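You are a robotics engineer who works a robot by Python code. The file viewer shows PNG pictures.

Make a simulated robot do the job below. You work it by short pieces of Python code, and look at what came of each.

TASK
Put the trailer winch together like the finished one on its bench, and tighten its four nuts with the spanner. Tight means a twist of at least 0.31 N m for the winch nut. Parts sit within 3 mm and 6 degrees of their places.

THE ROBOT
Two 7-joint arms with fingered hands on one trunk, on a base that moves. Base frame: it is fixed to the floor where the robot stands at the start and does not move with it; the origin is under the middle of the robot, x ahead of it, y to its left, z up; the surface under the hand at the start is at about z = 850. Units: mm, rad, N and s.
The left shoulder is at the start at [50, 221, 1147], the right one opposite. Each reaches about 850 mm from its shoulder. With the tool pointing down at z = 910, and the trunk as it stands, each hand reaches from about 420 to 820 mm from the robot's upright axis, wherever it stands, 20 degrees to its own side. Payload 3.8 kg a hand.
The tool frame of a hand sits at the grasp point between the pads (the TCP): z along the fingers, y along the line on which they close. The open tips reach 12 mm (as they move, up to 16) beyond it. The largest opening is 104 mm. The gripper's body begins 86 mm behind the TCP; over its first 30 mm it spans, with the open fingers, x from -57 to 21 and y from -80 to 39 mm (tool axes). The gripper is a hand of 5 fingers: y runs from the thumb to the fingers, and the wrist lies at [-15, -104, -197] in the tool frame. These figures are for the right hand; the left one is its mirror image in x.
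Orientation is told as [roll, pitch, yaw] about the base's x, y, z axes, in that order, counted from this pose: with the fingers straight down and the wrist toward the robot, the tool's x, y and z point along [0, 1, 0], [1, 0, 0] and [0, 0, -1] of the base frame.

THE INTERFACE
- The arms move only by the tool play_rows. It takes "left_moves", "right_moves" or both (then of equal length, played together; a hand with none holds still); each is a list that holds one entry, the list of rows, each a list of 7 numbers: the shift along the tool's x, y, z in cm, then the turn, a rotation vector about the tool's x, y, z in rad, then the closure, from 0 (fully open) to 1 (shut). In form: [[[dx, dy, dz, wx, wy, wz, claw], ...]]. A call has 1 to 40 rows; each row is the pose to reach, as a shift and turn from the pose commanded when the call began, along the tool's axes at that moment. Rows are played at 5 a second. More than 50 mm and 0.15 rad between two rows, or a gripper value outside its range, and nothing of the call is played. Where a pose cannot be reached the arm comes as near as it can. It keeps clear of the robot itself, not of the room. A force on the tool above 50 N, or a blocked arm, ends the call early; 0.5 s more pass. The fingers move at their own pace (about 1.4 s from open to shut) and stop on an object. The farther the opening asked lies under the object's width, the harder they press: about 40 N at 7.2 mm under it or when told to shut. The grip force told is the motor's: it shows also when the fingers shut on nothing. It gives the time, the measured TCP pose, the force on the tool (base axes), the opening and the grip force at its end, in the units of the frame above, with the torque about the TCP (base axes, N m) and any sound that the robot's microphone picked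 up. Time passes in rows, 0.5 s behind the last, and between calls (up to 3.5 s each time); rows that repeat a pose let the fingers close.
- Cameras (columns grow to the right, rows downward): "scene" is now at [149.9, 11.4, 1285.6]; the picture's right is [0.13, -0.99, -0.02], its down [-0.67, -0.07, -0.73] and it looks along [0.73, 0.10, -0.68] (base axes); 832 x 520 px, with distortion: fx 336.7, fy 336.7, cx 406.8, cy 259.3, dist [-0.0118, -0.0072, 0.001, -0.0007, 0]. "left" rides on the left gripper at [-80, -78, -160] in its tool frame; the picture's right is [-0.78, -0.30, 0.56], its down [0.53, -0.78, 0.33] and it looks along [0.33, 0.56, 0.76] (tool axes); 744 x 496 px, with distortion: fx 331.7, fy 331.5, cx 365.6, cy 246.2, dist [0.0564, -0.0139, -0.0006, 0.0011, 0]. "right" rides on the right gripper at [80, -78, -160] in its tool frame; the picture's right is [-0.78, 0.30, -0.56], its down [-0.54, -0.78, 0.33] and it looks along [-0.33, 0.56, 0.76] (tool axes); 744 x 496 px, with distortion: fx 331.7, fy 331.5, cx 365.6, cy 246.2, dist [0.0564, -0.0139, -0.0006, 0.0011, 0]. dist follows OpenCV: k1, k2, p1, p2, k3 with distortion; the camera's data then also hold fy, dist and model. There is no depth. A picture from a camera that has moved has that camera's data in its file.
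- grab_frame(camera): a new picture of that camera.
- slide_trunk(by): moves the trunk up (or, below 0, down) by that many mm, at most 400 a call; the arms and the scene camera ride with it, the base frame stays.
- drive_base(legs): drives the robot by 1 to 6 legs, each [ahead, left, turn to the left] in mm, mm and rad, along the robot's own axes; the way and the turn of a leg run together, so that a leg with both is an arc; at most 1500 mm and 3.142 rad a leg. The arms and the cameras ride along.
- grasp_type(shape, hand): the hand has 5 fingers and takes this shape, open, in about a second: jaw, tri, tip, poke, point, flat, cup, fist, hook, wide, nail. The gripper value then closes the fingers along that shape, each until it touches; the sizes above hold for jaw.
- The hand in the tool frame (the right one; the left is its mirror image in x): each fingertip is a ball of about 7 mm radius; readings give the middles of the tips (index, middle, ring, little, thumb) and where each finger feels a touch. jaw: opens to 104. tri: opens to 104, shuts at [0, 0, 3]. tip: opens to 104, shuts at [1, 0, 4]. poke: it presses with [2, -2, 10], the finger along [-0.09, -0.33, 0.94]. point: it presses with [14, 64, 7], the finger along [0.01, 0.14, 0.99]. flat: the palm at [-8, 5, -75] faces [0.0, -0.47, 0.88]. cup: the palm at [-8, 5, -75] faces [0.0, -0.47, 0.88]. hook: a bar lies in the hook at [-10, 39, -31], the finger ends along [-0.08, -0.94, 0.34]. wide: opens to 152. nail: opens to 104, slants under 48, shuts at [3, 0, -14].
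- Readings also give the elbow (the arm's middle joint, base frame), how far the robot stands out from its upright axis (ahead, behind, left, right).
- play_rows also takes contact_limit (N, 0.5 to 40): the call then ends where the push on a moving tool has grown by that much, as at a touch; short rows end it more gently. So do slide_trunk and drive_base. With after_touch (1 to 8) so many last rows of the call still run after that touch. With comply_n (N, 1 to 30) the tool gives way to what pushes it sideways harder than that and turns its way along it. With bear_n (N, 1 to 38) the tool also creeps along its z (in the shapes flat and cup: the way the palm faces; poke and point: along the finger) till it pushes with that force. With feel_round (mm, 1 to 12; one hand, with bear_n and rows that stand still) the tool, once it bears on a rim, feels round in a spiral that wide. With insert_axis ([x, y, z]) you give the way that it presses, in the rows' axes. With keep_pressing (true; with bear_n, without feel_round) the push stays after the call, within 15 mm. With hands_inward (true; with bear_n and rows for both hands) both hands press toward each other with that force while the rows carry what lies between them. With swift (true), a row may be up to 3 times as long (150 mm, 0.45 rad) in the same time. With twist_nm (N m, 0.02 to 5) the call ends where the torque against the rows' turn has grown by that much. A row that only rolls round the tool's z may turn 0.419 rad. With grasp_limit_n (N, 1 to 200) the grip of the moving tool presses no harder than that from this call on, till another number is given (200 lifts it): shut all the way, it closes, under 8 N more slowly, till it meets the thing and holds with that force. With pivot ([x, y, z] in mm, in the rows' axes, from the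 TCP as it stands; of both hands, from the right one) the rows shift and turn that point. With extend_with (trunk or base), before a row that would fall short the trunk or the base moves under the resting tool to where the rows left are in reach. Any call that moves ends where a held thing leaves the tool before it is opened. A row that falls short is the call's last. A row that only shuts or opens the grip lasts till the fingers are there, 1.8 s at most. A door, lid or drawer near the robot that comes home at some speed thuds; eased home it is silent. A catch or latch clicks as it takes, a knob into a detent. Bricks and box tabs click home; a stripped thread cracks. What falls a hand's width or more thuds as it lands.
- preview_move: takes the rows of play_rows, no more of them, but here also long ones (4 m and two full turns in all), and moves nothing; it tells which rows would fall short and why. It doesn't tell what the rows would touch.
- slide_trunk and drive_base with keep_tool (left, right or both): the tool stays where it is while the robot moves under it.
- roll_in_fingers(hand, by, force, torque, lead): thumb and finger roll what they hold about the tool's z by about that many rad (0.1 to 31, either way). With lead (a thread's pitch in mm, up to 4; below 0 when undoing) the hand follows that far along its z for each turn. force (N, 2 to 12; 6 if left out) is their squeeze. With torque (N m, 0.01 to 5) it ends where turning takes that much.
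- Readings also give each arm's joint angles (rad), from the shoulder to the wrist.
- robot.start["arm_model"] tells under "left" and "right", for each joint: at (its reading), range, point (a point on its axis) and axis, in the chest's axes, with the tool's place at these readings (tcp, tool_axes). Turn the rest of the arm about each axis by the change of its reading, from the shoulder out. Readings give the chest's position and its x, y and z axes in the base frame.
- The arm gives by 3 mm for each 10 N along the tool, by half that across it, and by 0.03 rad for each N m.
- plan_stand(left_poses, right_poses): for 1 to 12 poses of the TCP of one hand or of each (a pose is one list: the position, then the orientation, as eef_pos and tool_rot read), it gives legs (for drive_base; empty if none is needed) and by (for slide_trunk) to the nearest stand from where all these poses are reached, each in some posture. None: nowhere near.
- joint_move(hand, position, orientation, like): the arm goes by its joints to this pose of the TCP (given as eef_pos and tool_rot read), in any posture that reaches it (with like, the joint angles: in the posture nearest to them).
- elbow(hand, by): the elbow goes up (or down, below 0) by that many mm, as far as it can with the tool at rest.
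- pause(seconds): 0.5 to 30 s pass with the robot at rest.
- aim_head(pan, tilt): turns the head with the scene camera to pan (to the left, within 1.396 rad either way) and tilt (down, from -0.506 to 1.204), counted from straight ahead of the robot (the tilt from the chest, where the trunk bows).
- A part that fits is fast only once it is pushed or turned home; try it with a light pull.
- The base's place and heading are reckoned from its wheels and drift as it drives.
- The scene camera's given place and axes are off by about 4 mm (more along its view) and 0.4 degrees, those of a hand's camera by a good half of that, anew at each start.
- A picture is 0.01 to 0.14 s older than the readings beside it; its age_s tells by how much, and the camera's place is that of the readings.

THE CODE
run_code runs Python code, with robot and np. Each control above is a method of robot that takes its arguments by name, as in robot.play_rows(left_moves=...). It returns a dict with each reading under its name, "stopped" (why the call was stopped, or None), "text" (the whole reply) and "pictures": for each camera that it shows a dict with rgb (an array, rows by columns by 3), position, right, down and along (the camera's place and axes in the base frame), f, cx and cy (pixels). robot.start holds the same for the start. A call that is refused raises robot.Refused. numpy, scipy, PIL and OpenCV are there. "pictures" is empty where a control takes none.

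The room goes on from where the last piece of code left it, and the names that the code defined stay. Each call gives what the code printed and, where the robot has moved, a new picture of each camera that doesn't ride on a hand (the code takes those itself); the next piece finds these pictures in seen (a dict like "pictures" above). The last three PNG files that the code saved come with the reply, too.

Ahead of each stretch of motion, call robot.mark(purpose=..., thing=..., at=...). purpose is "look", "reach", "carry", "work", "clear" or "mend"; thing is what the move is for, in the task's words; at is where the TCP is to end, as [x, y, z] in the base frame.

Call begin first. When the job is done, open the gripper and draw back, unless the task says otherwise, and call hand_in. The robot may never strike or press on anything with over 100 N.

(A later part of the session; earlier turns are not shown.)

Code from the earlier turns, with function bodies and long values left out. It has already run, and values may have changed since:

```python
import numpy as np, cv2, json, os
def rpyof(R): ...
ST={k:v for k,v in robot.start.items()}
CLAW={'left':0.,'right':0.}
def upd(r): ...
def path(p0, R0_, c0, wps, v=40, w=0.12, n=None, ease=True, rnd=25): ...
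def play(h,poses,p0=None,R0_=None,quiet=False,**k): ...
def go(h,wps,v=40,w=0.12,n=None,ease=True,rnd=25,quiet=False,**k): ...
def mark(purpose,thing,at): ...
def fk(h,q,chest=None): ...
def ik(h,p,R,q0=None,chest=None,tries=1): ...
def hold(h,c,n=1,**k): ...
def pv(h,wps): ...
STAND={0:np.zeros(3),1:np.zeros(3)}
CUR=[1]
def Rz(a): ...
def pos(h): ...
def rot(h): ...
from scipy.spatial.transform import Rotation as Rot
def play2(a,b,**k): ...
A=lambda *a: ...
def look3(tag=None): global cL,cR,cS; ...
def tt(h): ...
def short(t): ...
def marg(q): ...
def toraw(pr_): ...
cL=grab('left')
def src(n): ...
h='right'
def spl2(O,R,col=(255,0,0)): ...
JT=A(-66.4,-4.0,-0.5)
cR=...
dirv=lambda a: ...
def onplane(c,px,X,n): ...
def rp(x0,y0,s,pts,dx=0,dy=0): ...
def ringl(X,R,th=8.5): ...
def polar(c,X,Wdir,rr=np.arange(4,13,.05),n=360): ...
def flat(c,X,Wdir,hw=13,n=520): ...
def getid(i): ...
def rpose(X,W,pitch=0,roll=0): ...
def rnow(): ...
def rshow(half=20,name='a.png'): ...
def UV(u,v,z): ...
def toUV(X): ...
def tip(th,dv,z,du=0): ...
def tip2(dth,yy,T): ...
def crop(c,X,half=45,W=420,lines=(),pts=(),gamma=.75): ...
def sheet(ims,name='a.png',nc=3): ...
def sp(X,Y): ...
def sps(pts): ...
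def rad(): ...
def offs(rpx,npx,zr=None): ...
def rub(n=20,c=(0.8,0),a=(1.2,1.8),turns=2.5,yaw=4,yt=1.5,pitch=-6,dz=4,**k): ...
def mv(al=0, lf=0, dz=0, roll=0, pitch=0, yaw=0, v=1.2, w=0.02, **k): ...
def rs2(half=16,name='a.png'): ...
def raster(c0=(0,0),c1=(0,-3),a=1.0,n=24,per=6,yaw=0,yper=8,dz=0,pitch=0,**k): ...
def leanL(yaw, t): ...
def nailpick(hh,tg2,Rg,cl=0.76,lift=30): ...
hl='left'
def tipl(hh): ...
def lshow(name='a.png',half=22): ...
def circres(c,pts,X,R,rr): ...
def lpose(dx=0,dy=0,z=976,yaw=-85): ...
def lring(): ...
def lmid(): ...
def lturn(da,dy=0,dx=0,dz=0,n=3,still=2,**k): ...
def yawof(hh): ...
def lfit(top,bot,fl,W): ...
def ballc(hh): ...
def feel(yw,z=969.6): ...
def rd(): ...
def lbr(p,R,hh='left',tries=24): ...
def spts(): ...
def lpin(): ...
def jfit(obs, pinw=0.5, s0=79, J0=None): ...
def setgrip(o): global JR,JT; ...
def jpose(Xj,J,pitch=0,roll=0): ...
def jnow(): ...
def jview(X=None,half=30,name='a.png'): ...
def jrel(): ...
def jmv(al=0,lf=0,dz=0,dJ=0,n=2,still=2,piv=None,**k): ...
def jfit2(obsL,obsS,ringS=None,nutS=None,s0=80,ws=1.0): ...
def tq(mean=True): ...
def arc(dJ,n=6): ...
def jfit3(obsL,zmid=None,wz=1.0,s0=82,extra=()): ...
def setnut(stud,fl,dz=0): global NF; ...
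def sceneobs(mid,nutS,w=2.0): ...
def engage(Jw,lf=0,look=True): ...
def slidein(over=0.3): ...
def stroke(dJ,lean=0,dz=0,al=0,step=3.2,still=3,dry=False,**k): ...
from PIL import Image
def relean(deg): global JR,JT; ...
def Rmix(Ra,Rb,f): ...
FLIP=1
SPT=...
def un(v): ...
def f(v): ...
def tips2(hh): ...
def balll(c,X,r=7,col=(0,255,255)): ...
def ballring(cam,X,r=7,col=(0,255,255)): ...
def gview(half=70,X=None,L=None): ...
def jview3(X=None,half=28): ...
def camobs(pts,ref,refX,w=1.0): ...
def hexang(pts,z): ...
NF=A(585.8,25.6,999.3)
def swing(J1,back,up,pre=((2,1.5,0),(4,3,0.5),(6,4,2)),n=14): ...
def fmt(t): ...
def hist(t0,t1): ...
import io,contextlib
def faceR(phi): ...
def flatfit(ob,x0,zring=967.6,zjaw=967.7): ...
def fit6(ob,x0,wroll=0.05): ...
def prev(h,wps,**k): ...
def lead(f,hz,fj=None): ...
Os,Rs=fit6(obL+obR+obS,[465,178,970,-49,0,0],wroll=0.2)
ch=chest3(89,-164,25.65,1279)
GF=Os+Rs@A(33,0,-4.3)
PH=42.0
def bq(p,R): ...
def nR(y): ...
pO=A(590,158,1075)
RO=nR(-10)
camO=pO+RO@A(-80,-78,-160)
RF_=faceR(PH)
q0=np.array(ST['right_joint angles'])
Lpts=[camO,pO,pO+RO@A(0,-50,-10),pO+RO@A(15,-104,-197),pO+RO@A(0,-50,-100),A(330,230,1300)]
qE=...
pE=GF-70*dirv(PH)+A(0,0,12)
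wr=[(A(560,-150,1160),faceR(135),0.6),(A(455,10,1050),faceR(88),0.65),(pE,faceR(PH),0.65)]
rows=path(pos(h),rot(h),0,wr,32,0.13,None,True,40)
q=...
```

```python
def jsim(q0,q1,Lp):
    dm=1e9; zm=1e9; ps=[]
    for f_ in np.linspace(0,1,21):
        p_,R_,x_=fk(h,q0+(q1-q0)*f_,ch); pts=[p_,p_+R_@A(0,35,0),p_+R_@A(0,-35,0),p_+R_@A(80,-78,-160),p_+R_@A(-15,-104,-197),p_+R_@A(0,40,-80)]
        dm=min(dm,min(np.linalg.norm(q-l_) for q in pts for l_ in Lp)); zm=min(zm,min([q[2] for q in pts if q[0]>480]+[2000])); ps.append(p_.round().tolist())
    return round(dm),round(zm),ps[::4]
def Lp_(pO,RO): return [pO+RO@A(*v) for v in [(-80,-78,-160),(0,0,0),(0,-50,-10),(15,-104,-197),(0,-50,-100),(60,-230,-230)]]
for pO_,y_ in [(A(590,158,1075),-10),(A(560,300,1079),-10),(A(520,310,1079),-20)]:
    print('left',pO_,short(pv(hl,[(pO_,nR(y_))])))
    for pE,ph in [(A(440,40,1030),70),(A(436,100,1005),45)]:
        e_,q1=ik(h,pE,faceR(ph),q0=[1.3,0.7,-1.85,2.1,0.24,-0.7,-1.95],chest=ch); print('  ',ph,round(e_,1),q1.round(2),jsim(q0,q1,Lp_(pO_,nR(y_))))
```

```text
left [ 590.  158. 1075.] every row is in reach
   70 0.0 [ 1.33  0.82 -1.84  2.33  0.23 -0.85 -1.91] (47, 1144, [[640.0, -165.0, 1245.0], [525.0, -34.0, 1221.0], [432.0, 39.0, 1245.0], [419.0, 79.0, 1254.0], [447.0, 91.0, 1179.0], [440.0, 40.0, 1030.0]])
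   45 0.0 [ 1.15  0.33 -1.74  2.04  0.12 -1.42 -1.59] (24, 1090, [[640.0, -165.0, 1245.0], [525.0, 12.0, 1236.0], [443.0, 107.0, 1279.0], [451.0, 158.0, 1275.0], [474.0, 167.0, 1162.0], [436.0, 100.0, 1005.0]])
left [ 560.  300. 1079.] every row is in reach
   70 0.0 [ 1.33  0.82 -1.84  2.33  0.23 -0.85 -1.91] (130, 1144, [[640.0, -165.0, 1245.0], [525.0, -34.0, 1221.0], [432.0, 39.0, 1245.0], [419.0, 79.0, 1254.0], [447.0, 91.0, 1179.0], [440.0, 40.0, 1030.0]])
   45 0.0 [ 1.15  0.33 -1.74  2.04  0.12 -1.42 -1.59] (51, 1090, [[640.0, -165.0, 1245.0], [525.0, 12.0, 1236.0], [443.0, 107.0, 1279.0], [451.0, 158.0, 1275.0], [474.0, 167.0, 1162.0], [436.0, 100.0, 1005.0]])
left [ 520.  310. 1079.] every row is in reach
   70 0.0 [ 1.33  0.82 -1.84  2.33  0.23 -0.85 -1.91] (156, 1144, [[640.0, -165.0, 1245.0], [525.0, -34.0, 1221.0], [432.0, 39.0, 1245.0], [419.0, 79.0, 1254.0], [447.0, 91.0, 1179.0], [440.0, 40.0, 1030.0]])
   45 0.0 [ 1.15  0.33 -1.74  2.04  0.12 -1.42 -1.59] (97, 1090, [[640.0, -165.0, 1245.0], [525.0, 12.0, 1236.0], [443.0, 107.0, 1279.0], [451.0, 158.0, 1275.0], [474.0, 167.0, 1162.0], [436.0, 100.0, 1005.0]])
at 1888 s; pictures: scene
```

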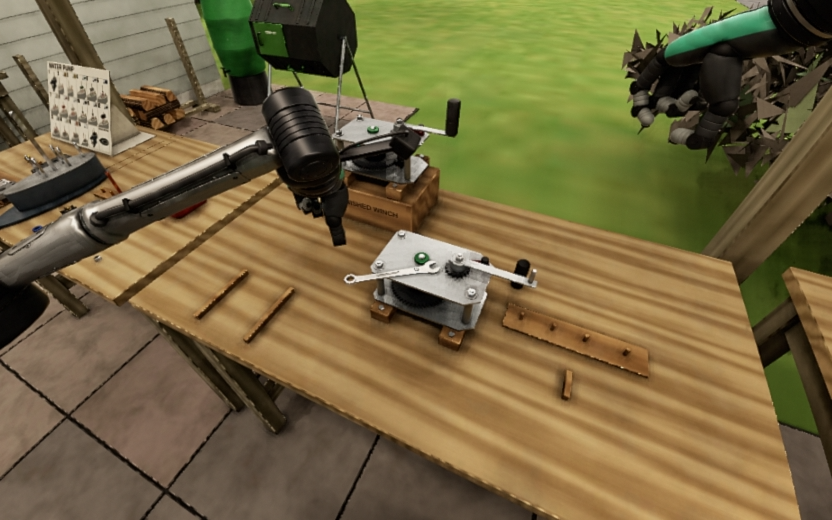

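```python
pO=A(545,292,1079); RO=nR(-15)
mark('clear','spanner',pO)
r=go(hl,[(pO,RO,0.7)],v=26,w=0.12,quiet=True); print(r['stopped'],pos(hl))
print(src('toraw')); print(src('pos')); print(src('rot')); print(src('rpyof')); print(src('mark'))
```

```text
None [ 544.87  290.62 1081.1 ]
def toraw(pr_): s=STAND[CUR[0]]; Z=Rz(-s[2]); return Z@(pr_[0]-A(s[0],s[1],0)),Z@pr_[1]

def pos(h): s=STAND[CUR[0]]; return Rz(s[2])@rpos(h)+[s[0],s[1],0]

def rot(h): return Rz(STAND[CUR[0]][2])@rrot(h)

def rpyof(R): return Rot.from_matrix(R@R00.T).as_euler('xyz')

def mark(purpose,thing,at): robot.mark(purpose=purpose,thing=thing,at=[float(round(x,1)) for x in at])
at 1891 s; pictures: scene
```

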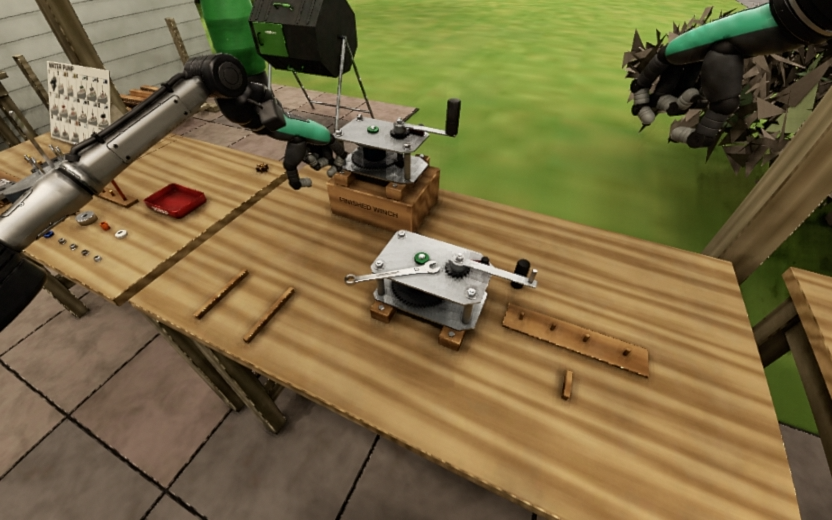

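```python
pE=A(440,40,1030); RE=faceR(70)@Rot.from_euler('x',2,degrees=True).as_matrix()
e_,q1=ik(h,pE,RE,q0=[1.3,0.7,-1.85,2.1,0.24,-0.7,-1.95],chest=ch)
pr_,Rr_=toraw((pE,RE)); mark('mend','spanner',GF)
try:
    r=upd(robot.joint_move(hand='right',position=[float(x) for x in pr_],orientation=[float(x) for x in rpyof(Rr_)],like=[float(x) for x in q1]))
    print(r['stopped'],pos(h),ST['right_joint angles'])
    r=upd(robot.grasp_type(shape='tri',hand='right')); CLAW[h]=0; print(ST['right_fingertips'],ST['right_gripper_width'])
except robot.Refused as ex_: print('refused',ex_)
look3(); Image.fromarray(cL['rgb']).save('c.png'); Image.fromarray(cR['rgb']).save('b.png')
```

```text
None [ 440.99   40.38 1030.2 ] [1.288, 0.817, -1.813, 2.32, 0.173, -0.846, -1.899]
[[8.3, 54.9, 3.7], [-9.1, 53.4, 4.4], [-24.7, -6.4, -54.4], [-36.8, -7.9, -62.2], [1.3, -58.1, 2.4]] 95.5
at 1895 s; pictures: scene, c.png, b.png
```

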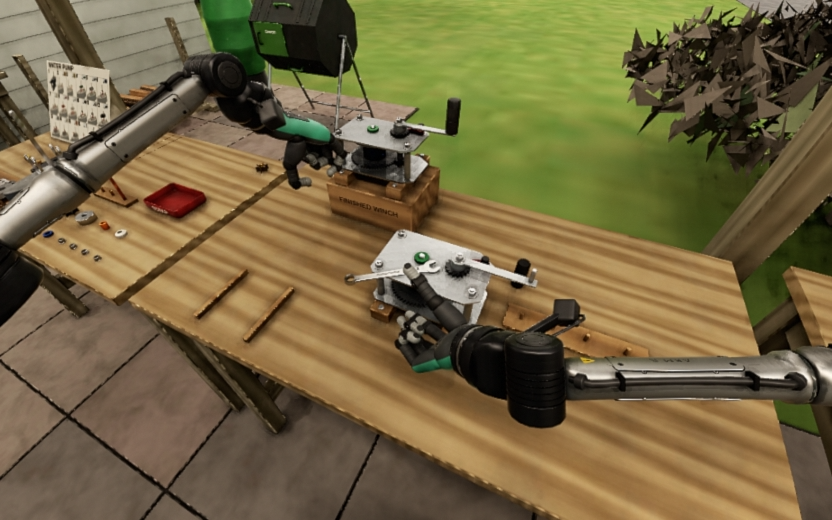

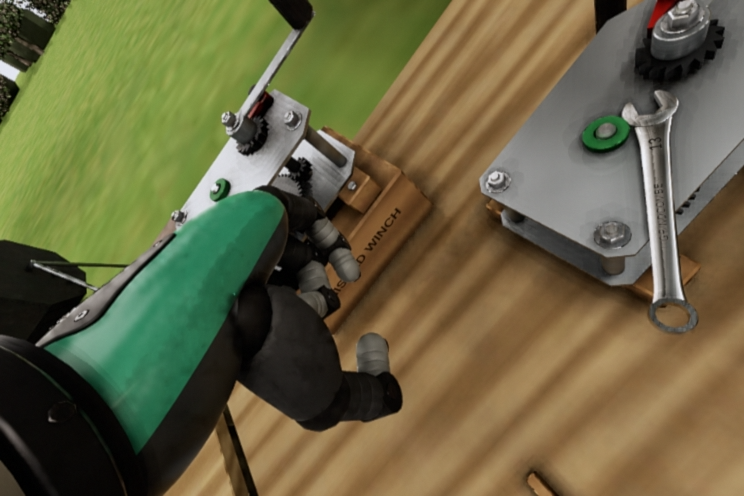

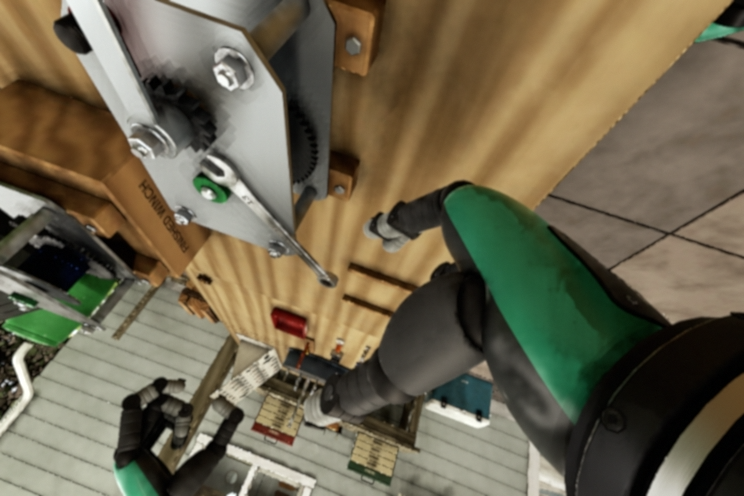

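```python
GF=Os+Rs@A(33,0,-4.3); GF[2]=962.8; PH=41.9; RF_=faceR(PH); tgF=GF-RF_@A(0,-2.2,3); preF=tgF-26*dirv(PH)
wr=[(tgF-70*dirv(PH+12)+A(0,0,12),faceR(PH+8),0.7),(preF,RF_,0.74)]
rows=path(pos(h),rot(h),0,wr,14,0.07,None,True,20); pv1=short(pv(h,[(a_,b_) for a_,b_,c_ in rows]+[(tgF,RF_)])); print(len(rows),pv1,tgF)
if pv1.startswith('every'):
    mark('reach','spanner',tgF)
    r=play(h,rows,quiet=True); print(r['stopped'],pos(h)-preF,ST['right_gripper_width'],ST['right_joint angles'],ST['right_fingertips'])
def tips3(hh): return [pos(hh)+rot(hh)@A(*ST[hh+'_fingertips'][i]) for i in (0,1,4)]
def fview(X,half,L):
    sheet([crop(c_,X,half,600) for c_ in (cL,cS,cR)]+[crop(c_,X,half,600,L+[ballring(c_,t_) for t_ in tips3(h)]) for c_ in (cL,cS,cR)],'a.png',3)
look3(); fview(GF,55,spl2(Os,Rs))
```

```text
12 every row is in reach [485.44 152.87 960.6 ]
None [ 0.46  0.21 -0.5 ] 26.6 [1.056, 0.216, -1.703, 1.759, 0.058, -1.311, -1.609] [[9.4, 21.2, 5.0], [-9.1, 21.3, 3.3], [-24.7, -6.4, -54.4], [-35.3, -8.5, -61.6], [0.1, -21.9, 3.3]]
at 1898 s; pictures: scene, a.png
```

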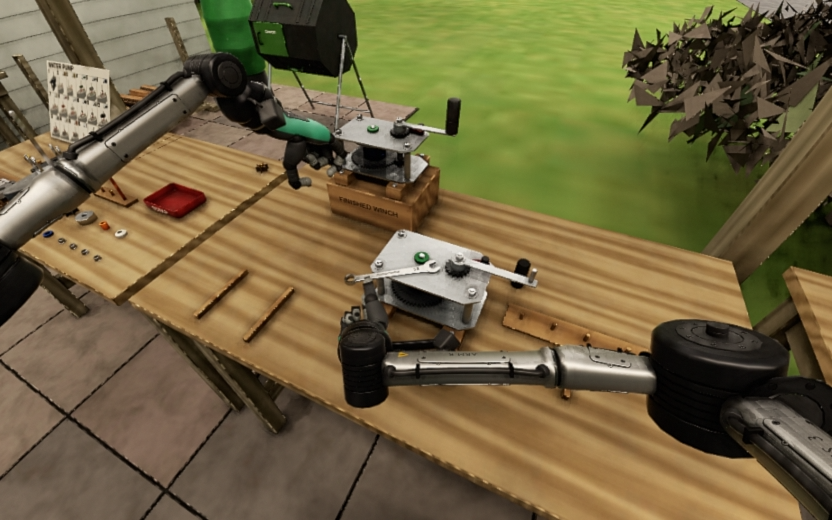

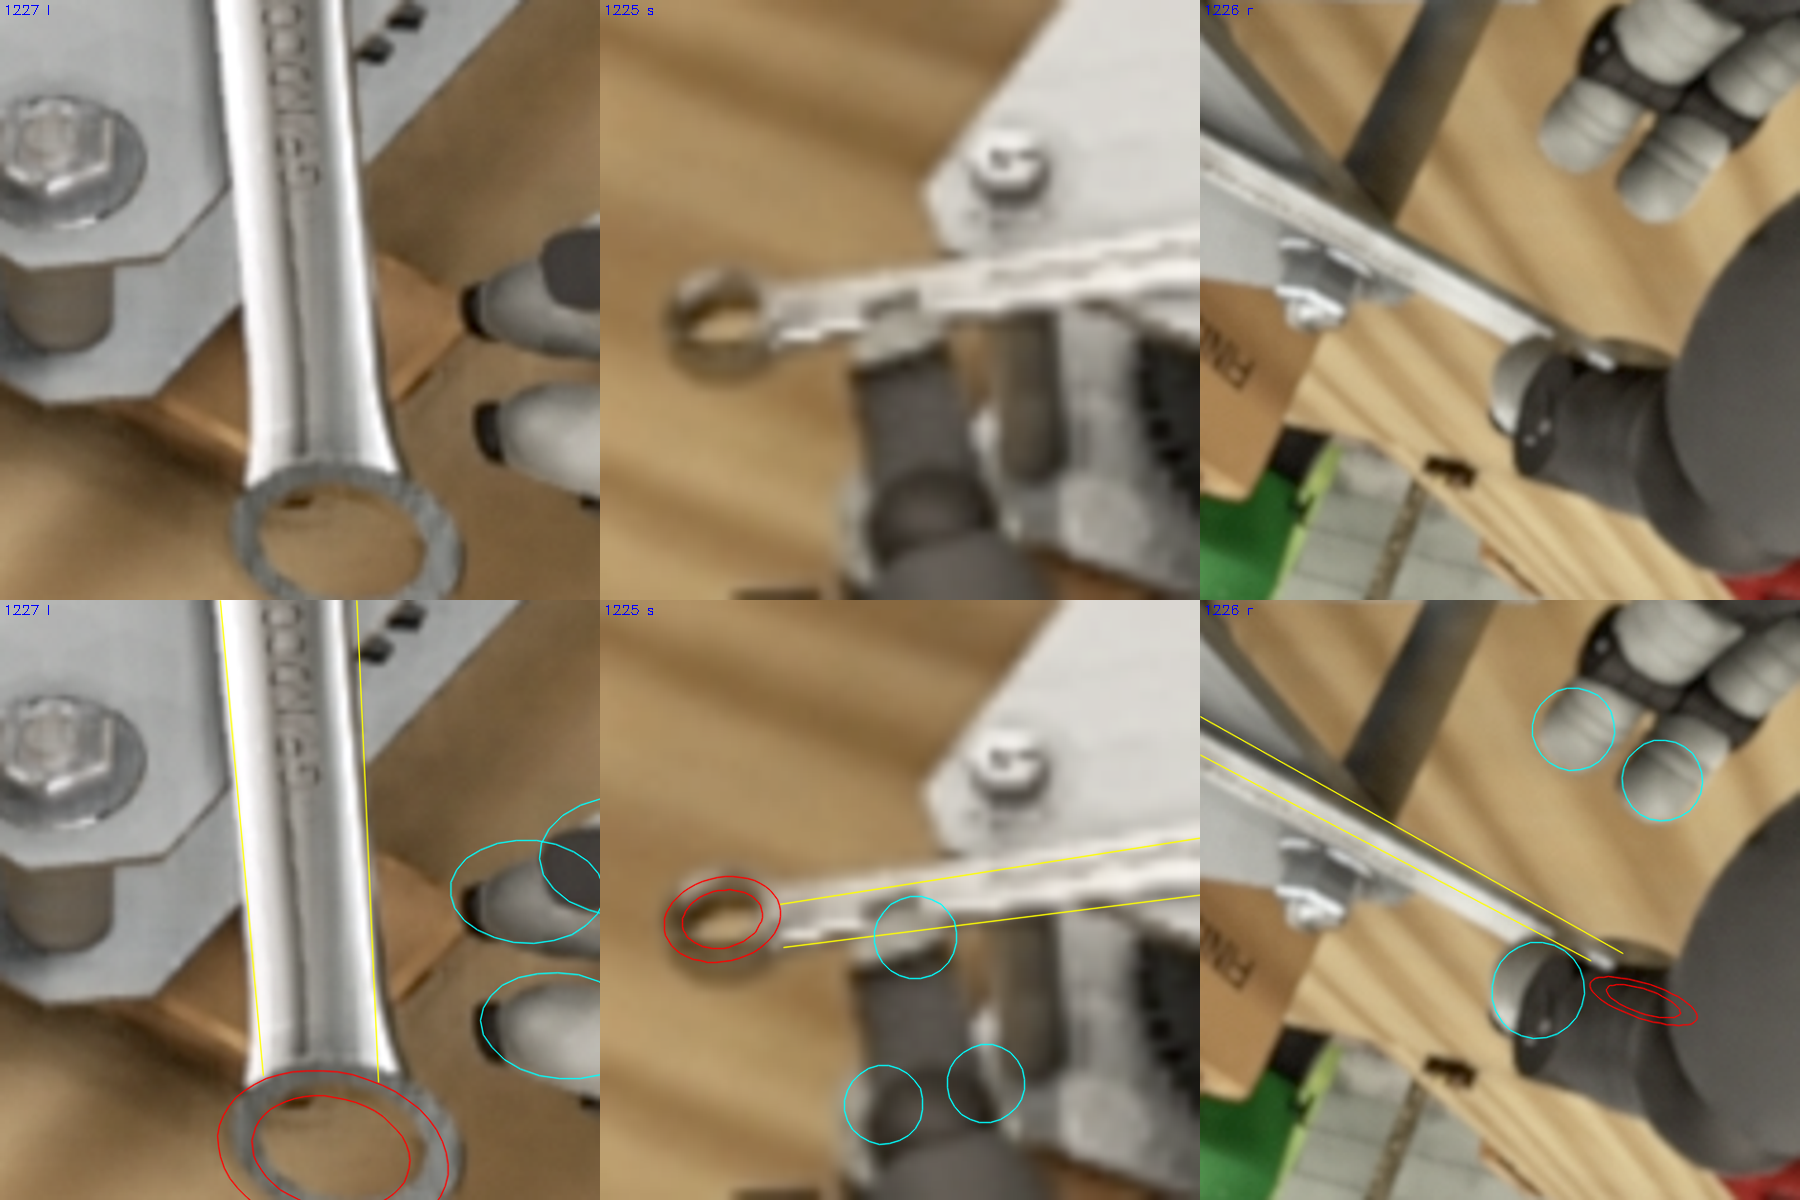

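```python
tgF=tgF+A(0,0,1.8)+0.5*dirv(PH)
r=go(h,[(tgF,RF_,0.76)],v=7,quiet=True,contact_limit=4); print(r['stopped'],pos(h)-tgF)
look3(); fview(GF,55,spl2(Os,Rs))
if not r['stopped']:
    r=hold(h,1,3,grasp_limit_n=20,quiet=True); print(r['stopped'],ST['right_gripper_width'],ST['right_gripper_force'],tt(h),ST['right_mean force'])
    look3(); sheet([crop(c_,GF+30*dirv(-48),75,900,spl2(Os,Rs)) for c_ in (cL,cR)],'b.png',2)
```

```text
None [-1.63 -1.43 -1.7 ]
None 0.1 19.8 [12.2, -1.9, 2.6] [-7.4, 1.3, 4.0] [0.8, -4.3, 3.3] [-0.08, -0.04, 0.23]
at 1902 s; pictures: scene, a.png, b.png
```

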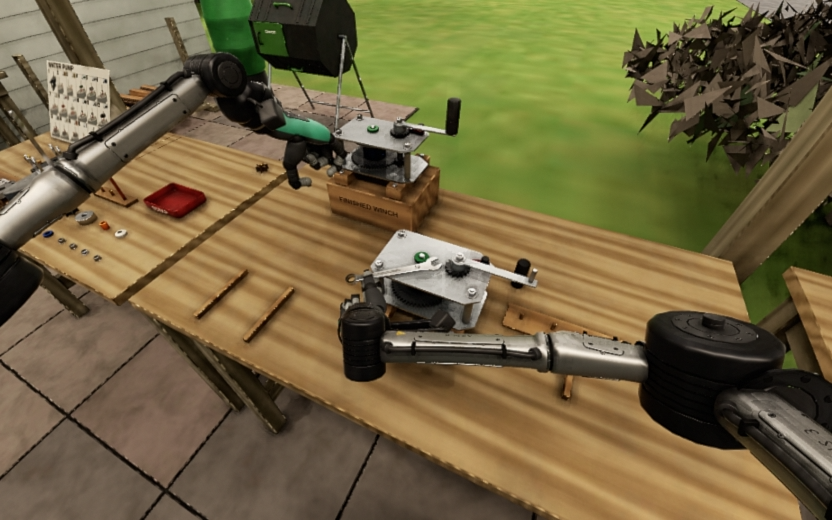

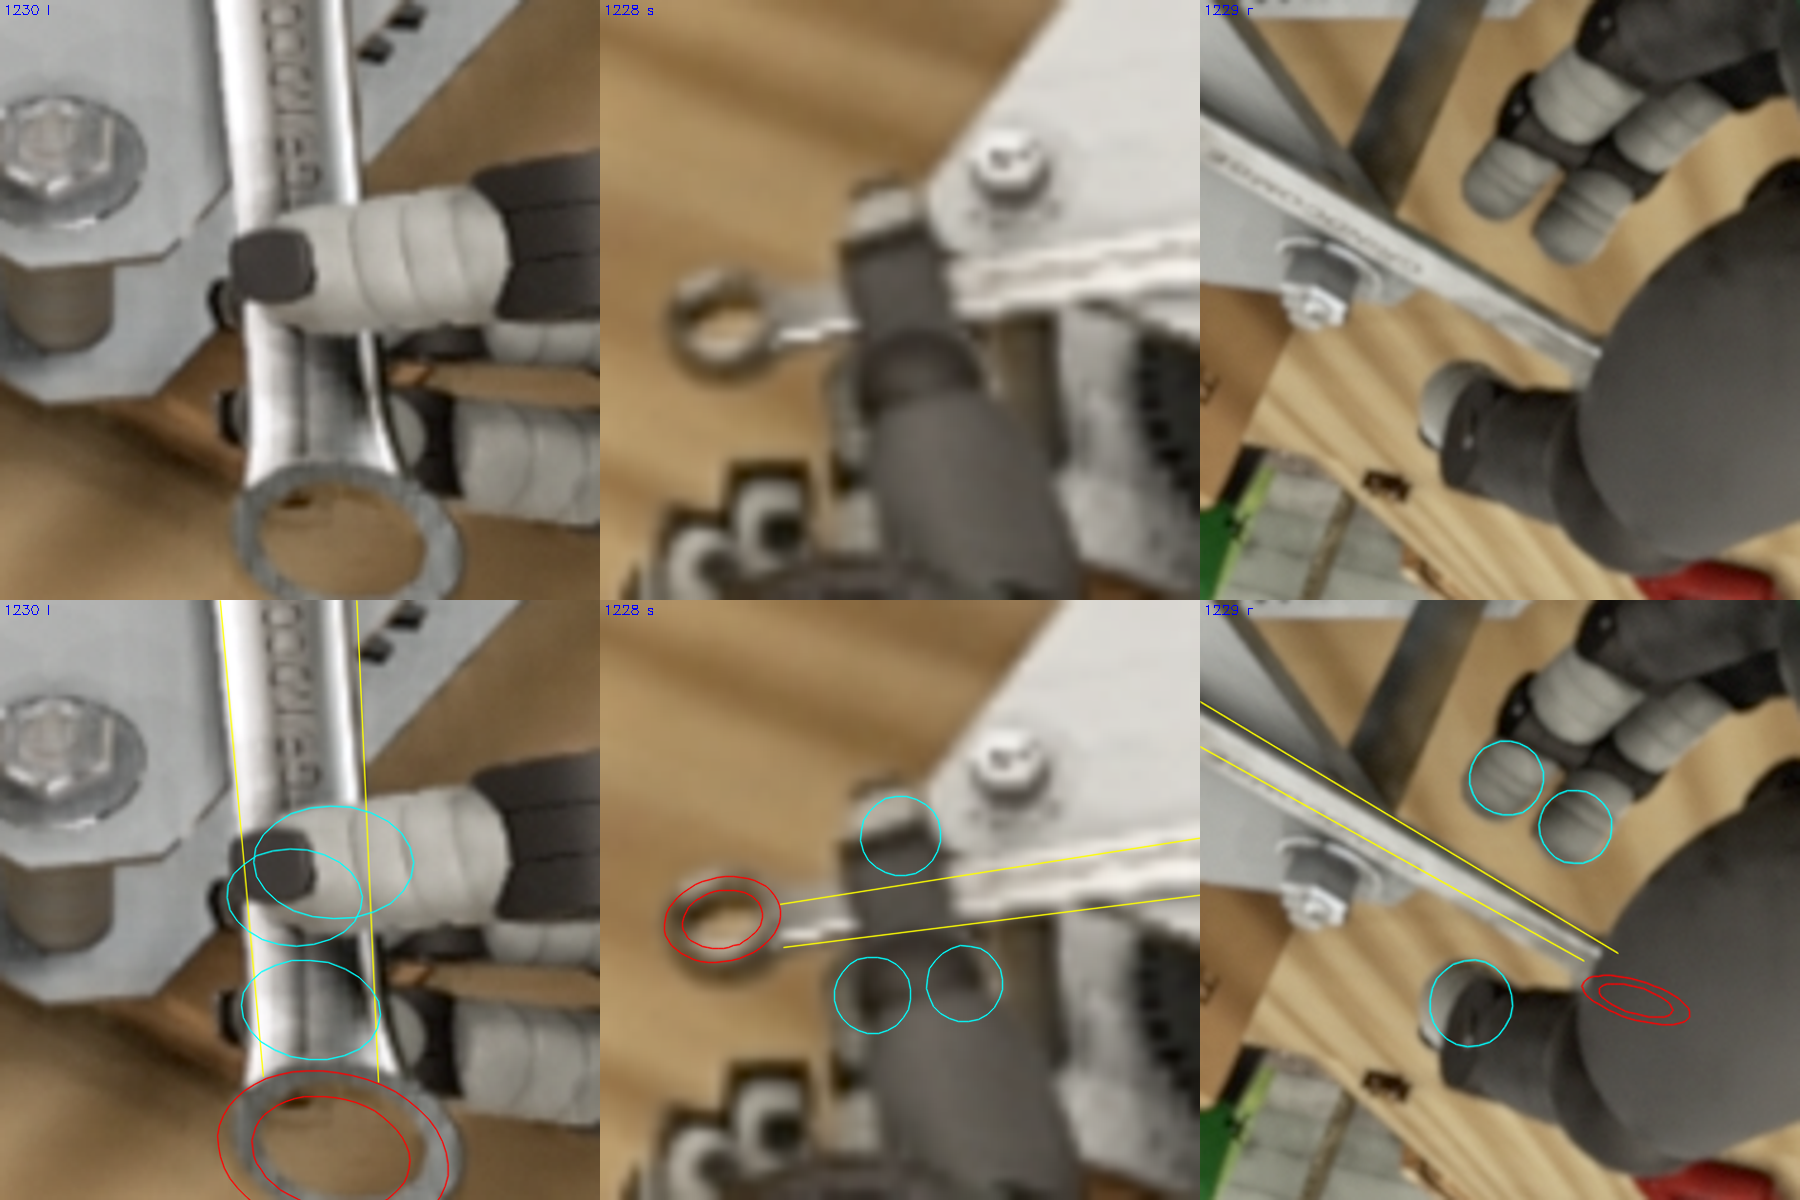

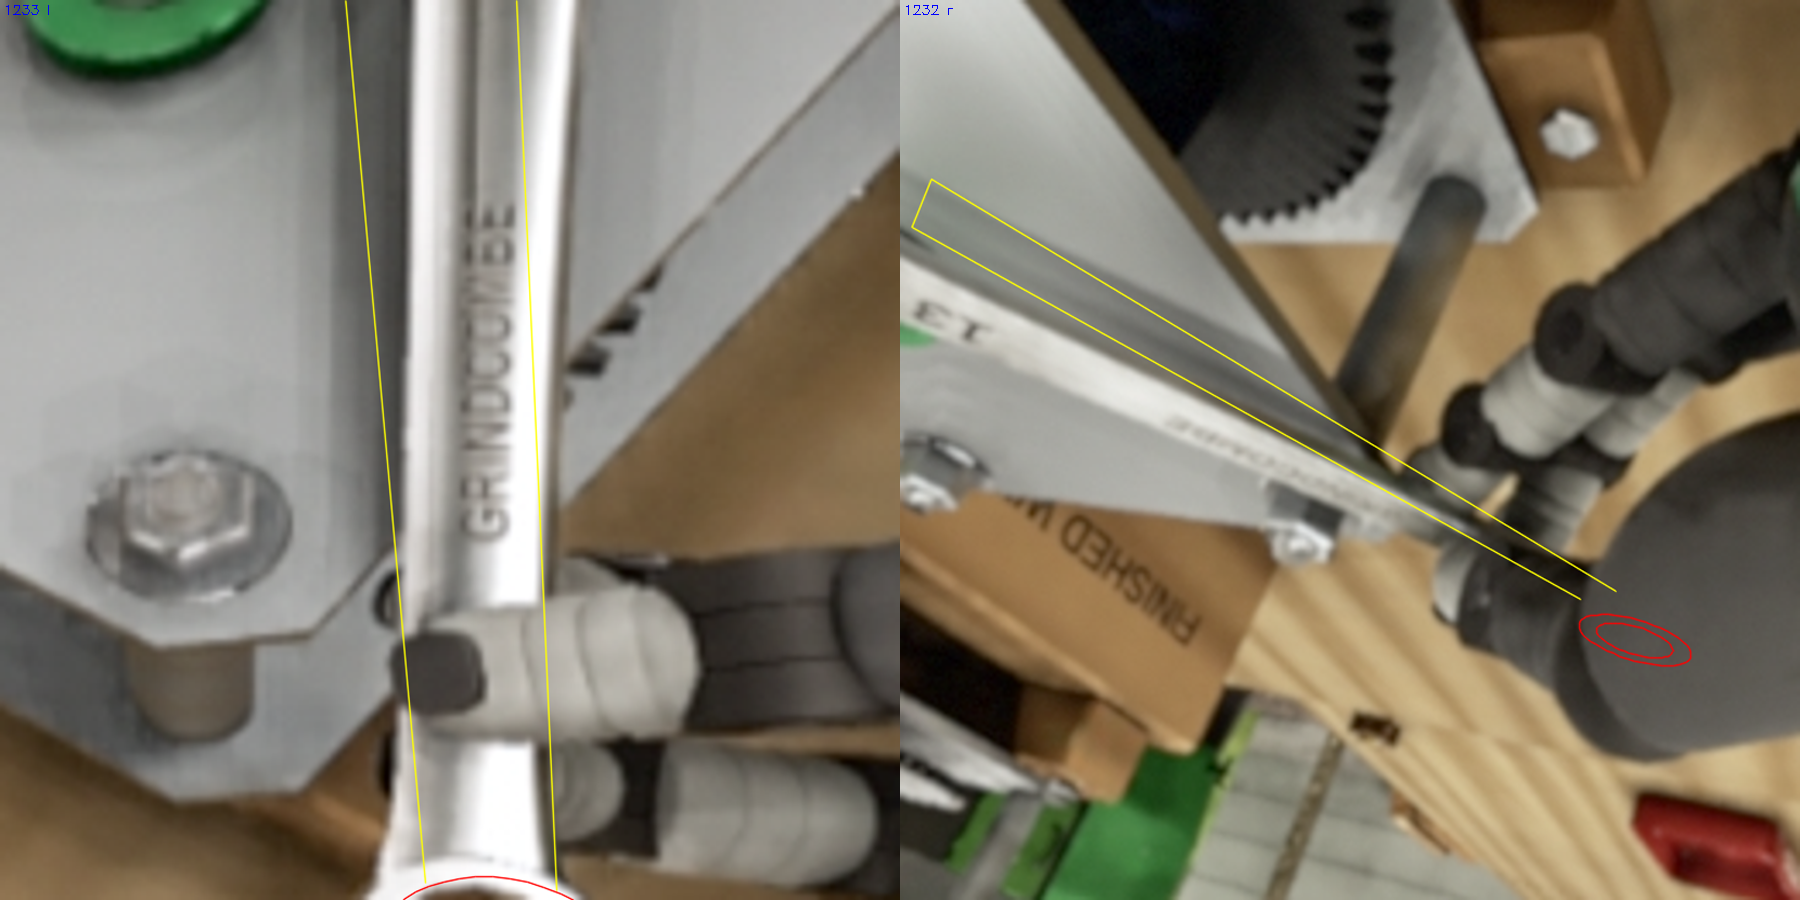

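```python
Xj=Os+Rs@A(152.8,2.8,-4.3)+A(0,0,14)
sheet([crop(cL,Xj,30,600),crop(cS,Xj,36,600),crop(cR,Xj,30,600),crop(cL,Os,30,600),crop(cS,Os,36,600),crop(cR,Os+A(30,-30,0),60,600)],'a.png',3)
```

```text
at 1902 s; pictures: a.png
```

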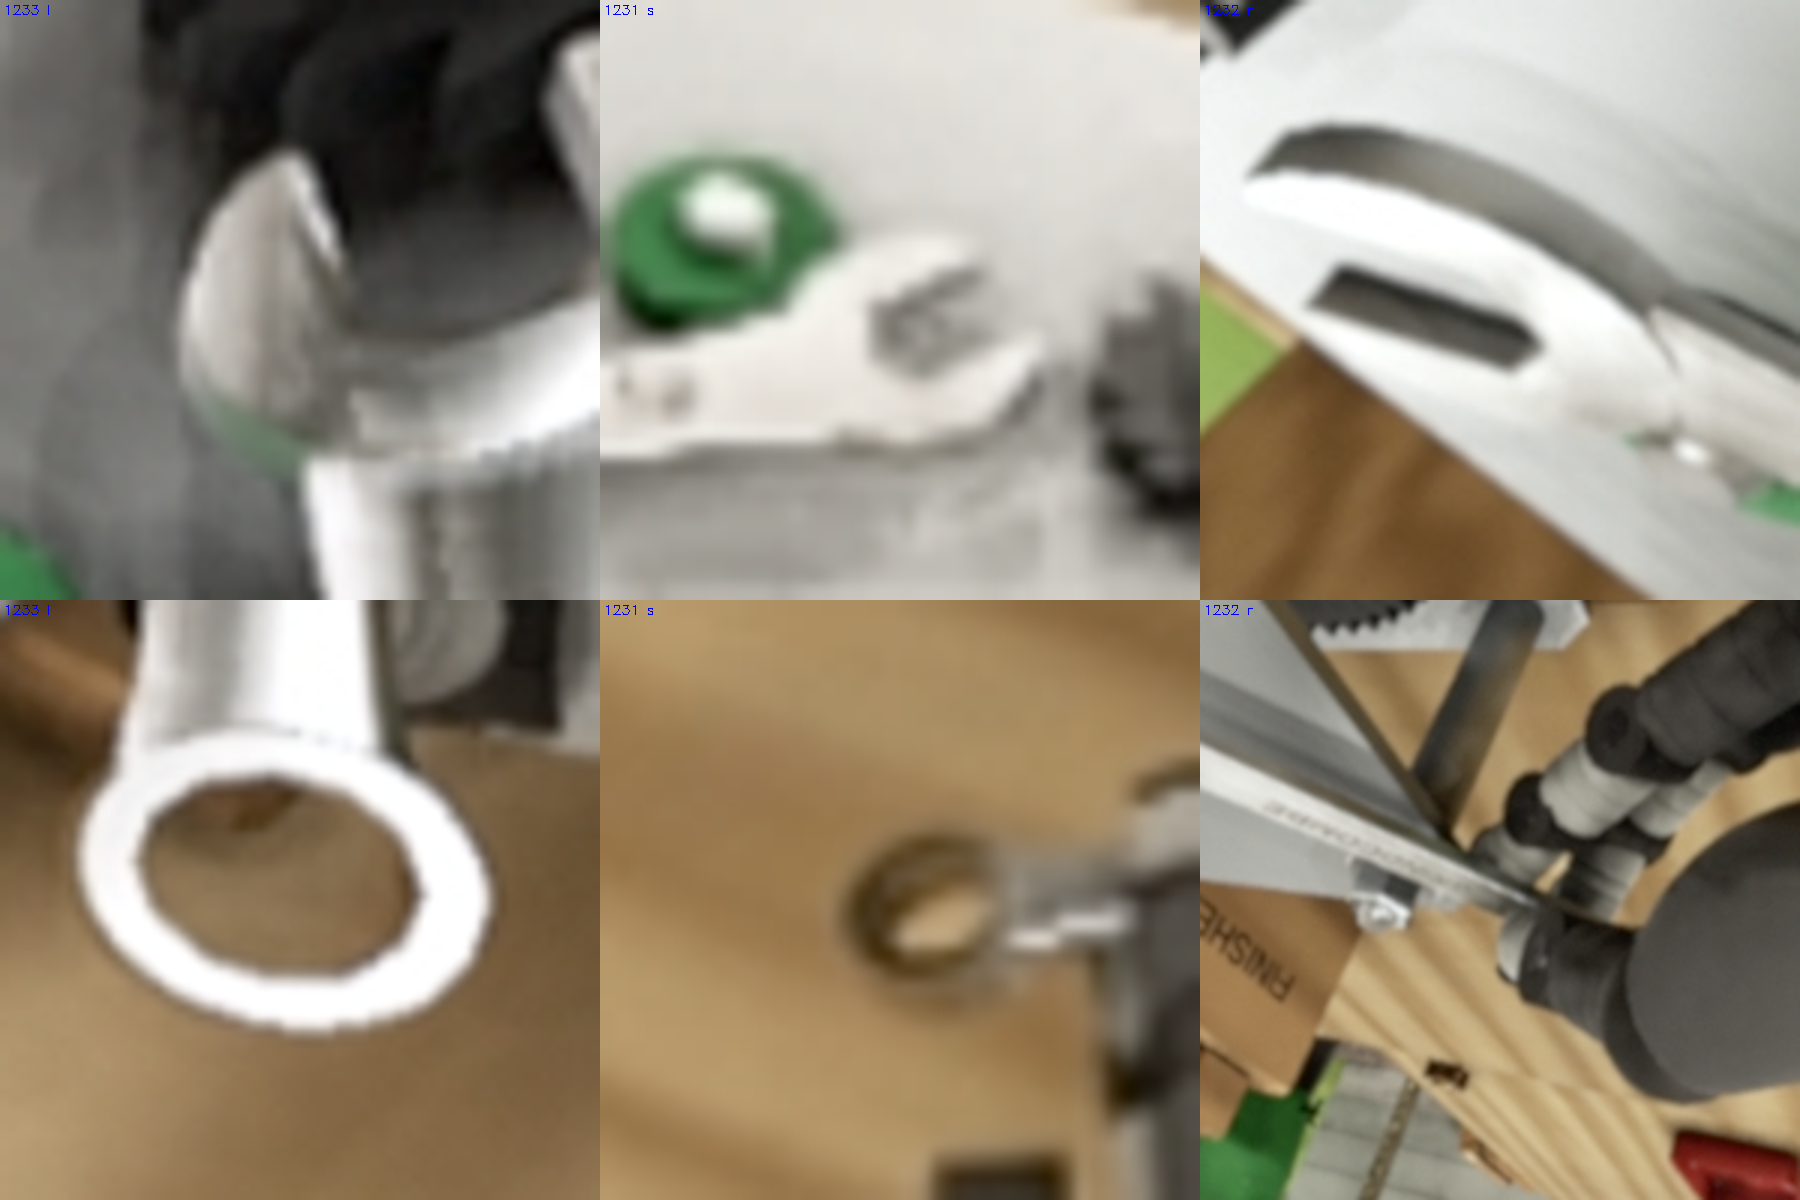

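```python
ob=[(*sp(297,152),SPT['tipL'],0.7),(*sp(285,880),A(0,0,0),1)]
ob+=[(*sp(x+14,y+4),P_,0.8) for x,y,P_ in [(975,252,SPT['tipL']),(868,308,SPT['inL']),(875,355,SPT['throat']),(925,378,SPT['inR']),(1040,335,SPT['tipR']),(925,900,A(0,0,0))]]
ob+=[(*sp(x,y),SPT[n],0.7) for x,y,n in [(1305,305,'tipL'),(1508,372,'inL'),(1545,348,'throat'),(1245,190,'tipR')]]
Os,Rs=fit6(ob,[465,179,963,-49,6,0],wroll=0.1)
hs='right'
def setgrip2(O,R):
    global JT,JR
    JT=rot(hs).T@(O+R@A(152.8,2.8*FLIP,-4.3)-pos(hs)); JR=rot(hs).T@R
def jnow(): return pos(hs)+rot(hs)@JT,rot(hs)@JR
def Fw_(mean=False): return Rz(STAND[CUR[0]][2])@A(*ST[hs+('_mean force' if mean else '_wrist_force')])
def jang(): R=jnow()[1]; return np.degrees(np.arctan2(R[1,0],R[0,0]))
def jrel():
    Xj,R=jnow(); Z=Rz(np.radians(-(jang()+15.5*FLIP)))
    return 'J %.1f jaw-nut(al,lf,up) %s F(al,lf,up) %s'%(jang(),np.round(Z@(Xj-NF),1),np.round(Z@Fw_(),1))
def jmv(al=0,lf=0,dz=0,dJ=0,n=2,still=0,**k):
    p=pos(hs); R=rot(hs); Jd=jang()+15.5*FLIP; rows=[]
    for i in range(n):
        f=(i+1)/n; Z=Rz(np.radians(dJ*f)); rows.append((NF+Z@(p-NF+f*(al*dirv(Jd)+lf*dirv(Jd+90)))+A(0,0,f*dz),Z@R,1))
    r=play(hs,rows+[rows[-1]]*still,quiet=True,**k)
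    Fm=np.round(Rz(-np.radians(Jd+dJ))@Fw_(True),1) if still>=2 and not r['stopped'] else None
    print(jrel(),'mean',Fm,tt(hs),(r['stopped'] or '')[:70]); return r
def tq(mean=True):
    F=Fw_(mean); T=A(*ST[hs+'_wrist_torque']); r_=(pos(hs)-NF)/1000
    return 'tq rxF %.3f +T %.3f'%(np.cross(r_,F)[2],np.cross(r_,F)[2]+T[2])
def stroke(dJ,dz=0,al=0,step=3.2,still=3,dry=False,**k):
    p=pos(hs); R=rot(hs); J0=jang(); n=int(np.ceil(abs(dJ)/step))+2
    wv=np.ones(n); wv[0]=.5; wv[-1]=.35; wv[-2]=.7; fs=np.cumsum(wv)/wv.sum(); rows=[]
    for f in fs:
        Z=Rz(np.radians(dJ*f)); rows.append((NF+Z@(p+f*al*dirv(J0+15.5*FLIP)-NF)+A(0,0,dz*min(1,3*f)),Z@R,1))
    t=short(pv(hs,[(a,b) for a,b,c in rows]))
    if dry or not t.startswith('every'): print(t); return None
    mark('work','winch nut',rows[-1][0])
    r=play(hs,rows+[rows[-1]]*still,quiet=True,**k)
    print(jrel(),tq(bool(still and not r['stopped'])),tt(hs),(r['stopped'] or '')[:90]); return r
def engage(Jw,lf=0,dz=0):
    dj=dirv(Jw+15.5*FLIP); dl=dirv(Jw+90+15.5*FLIP)*lf+A(0,0,dz)
    p1,R_=jpose(NF-18.5*dj+dl+A(0,0,3.5),Jw); p2,_=jpose(NF-15*dj+dl+A(0,0,1.8),Jw); p3,_=jpose(NF-13.5*dj+dl+A(0,0,0.3),Jw)
    mark('work','winch nut',jpose(NF,Jw)[0])
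    r=go(hs,[(p1,R_,1),(p2,R_,1),(p3,R_,1)],v=3,w=0.04,rnd=1,contact_limit=4,quiet=True); print(r['stopped'],jrel()); return r
setgrip2(Os,Rs); print(JT,JR.round(2))
NF=A(586.3,25.5,999.3); Jn=27.5
for J_ in (-18,-45,-70,-78):
    p_,R_=jpose(NF,J_); print(J_,toUV(p_),'knuckle',toUV(p_+R_@A(10,41,-50)),toUV(p_+R_@A(10,20,0)),short(pv(hs,[(pos(hs)+A(-5,-5,45),rot(hs)),jpose(NF+A(-20,0,10),-18),(p_,R_)])))
```

```text
[468.4 177.9 964.4 -51.6   7.7   2. ] [ 0.3 -1.1  0.2 -1.8  0.5  0.4  0.7 -0.4  0.2 -0.2  0.4  0.1 -0.1  0.1  0.4  0.4  0.8  0.2 -0.3 -0.3 -0.5 -0.7  1.7  1.8  0.2] ring [-97.8  93.4 964.4] jaw [-16.5 -35.1 980.8]
[121.91 -20.6   -1.22] [[ 0.99  0.06 -0.14]
 [-0.14 -0.04 -0.99]
 [-0.07  1.   -0.03]]
-18 [-114.6  -26.5  995.9] knuckle [-129.4  -75.9  955.7] [-108.2  -29.8  974.7] every row is in reach
-45 [-81.2  20.5 995.9] knuckle [-116.8  -16.7  955.7] [-77.   14.7 974.7] every row is in reach
-70 [-34.2  46.2 995.9] knuckle [-82.3  27.4 955.7] [-32.9  39.1 974.7] every row is in reach
-78 [-17.3  49.8 995.9] knuckle [-67.6  37.9 955.7] [-17.   42.6 974.7] every row is in reach
at 1902 s; pictures: scene
```

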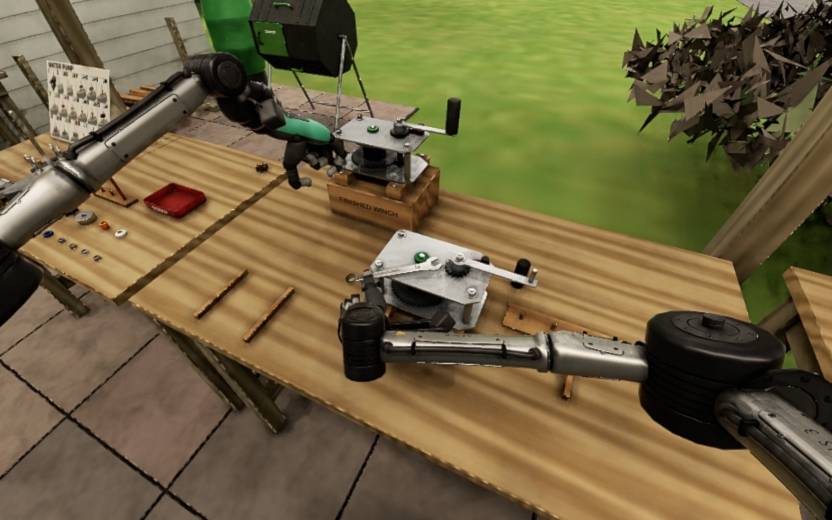

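```python
pH,RH=jpose(NF-23*dirv(-2.5)+A(0,0,6),-18); pm,Rm=jpose(A(556,50,1012),-33)
wr=[(pos(h)-8*dirv(PH)+A(0,0,22),rot(h),1),(pm,Rm,1),(pH,RH,1)]
pO=A(604,128,1082); RO=nR(-5); wl=[(pO,RO,0.7)]
a_=path(pos(h),rot(h),1,wr,13,0.06,None,True,12); b_=path(pos(hl),rot(hl),0.7,wl,13,0.06,len(a_),True,12)
t_=play2(b_,a_,dry=True); print(len(a_),[l_ for l_ in t_.split('\n') if 'row' in l_][:4])
for p_,R_,c_ in a_[::2]: print(toUV(p_+R_@JT),toUV(p_))
```

```text
15 ['every row is in reach']
[-18.  -36.2 985.8] [-87.1  64.4 965.6]
[ -23.4  -40.6 1002.1] [-94.2  58.8 982.7]
[ -23.3  -42.7 1006.3] [-104.4   49.5  992.1]
[ -24.5  -44.1 1009.1] [-114.9   39.8 1000.2]
[ -26.1  -45.9 1010.6] [-124.7   28.6 1007. ]
[ -24.3  -54.8 1009.3] [-130.4    8.6 1005.9]
[ -22.8  -64.7 1006.5] [-135.2  -13.3 1003.1]
[ -22.6  -68.7 1005.3] [-137.3  -22.6 1001.9]
at 1902 s; pictures: scene
```

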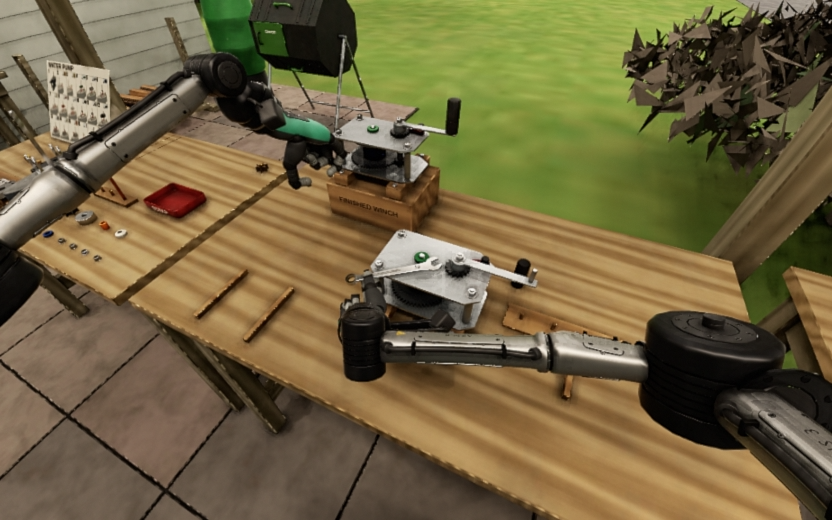

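```python
mark('carry','spanner',pH)
with contextlib.redirect_stdout(io.StringIO()): r=play2(b_,a_)
print(r['stopped'],jrel(),tt(h),ST['right_joint angles'])
look3(); jview3(half=26)
```

```text
None J -17.7 jaw-nut(al,lf,up) [-26.5   4.5   6.6] F(al,lf,up) [-4.9 -0.  -0.2] [9.0, 0.4, 3.7] [-6.4, -0.7, 3.1] [1.3, -3.5, 3.3] [1.274, 0.799, -1.773, 2.187, 0.461, -0.62, -2.093]
at 1906 s; pictures: scene, a.png
```

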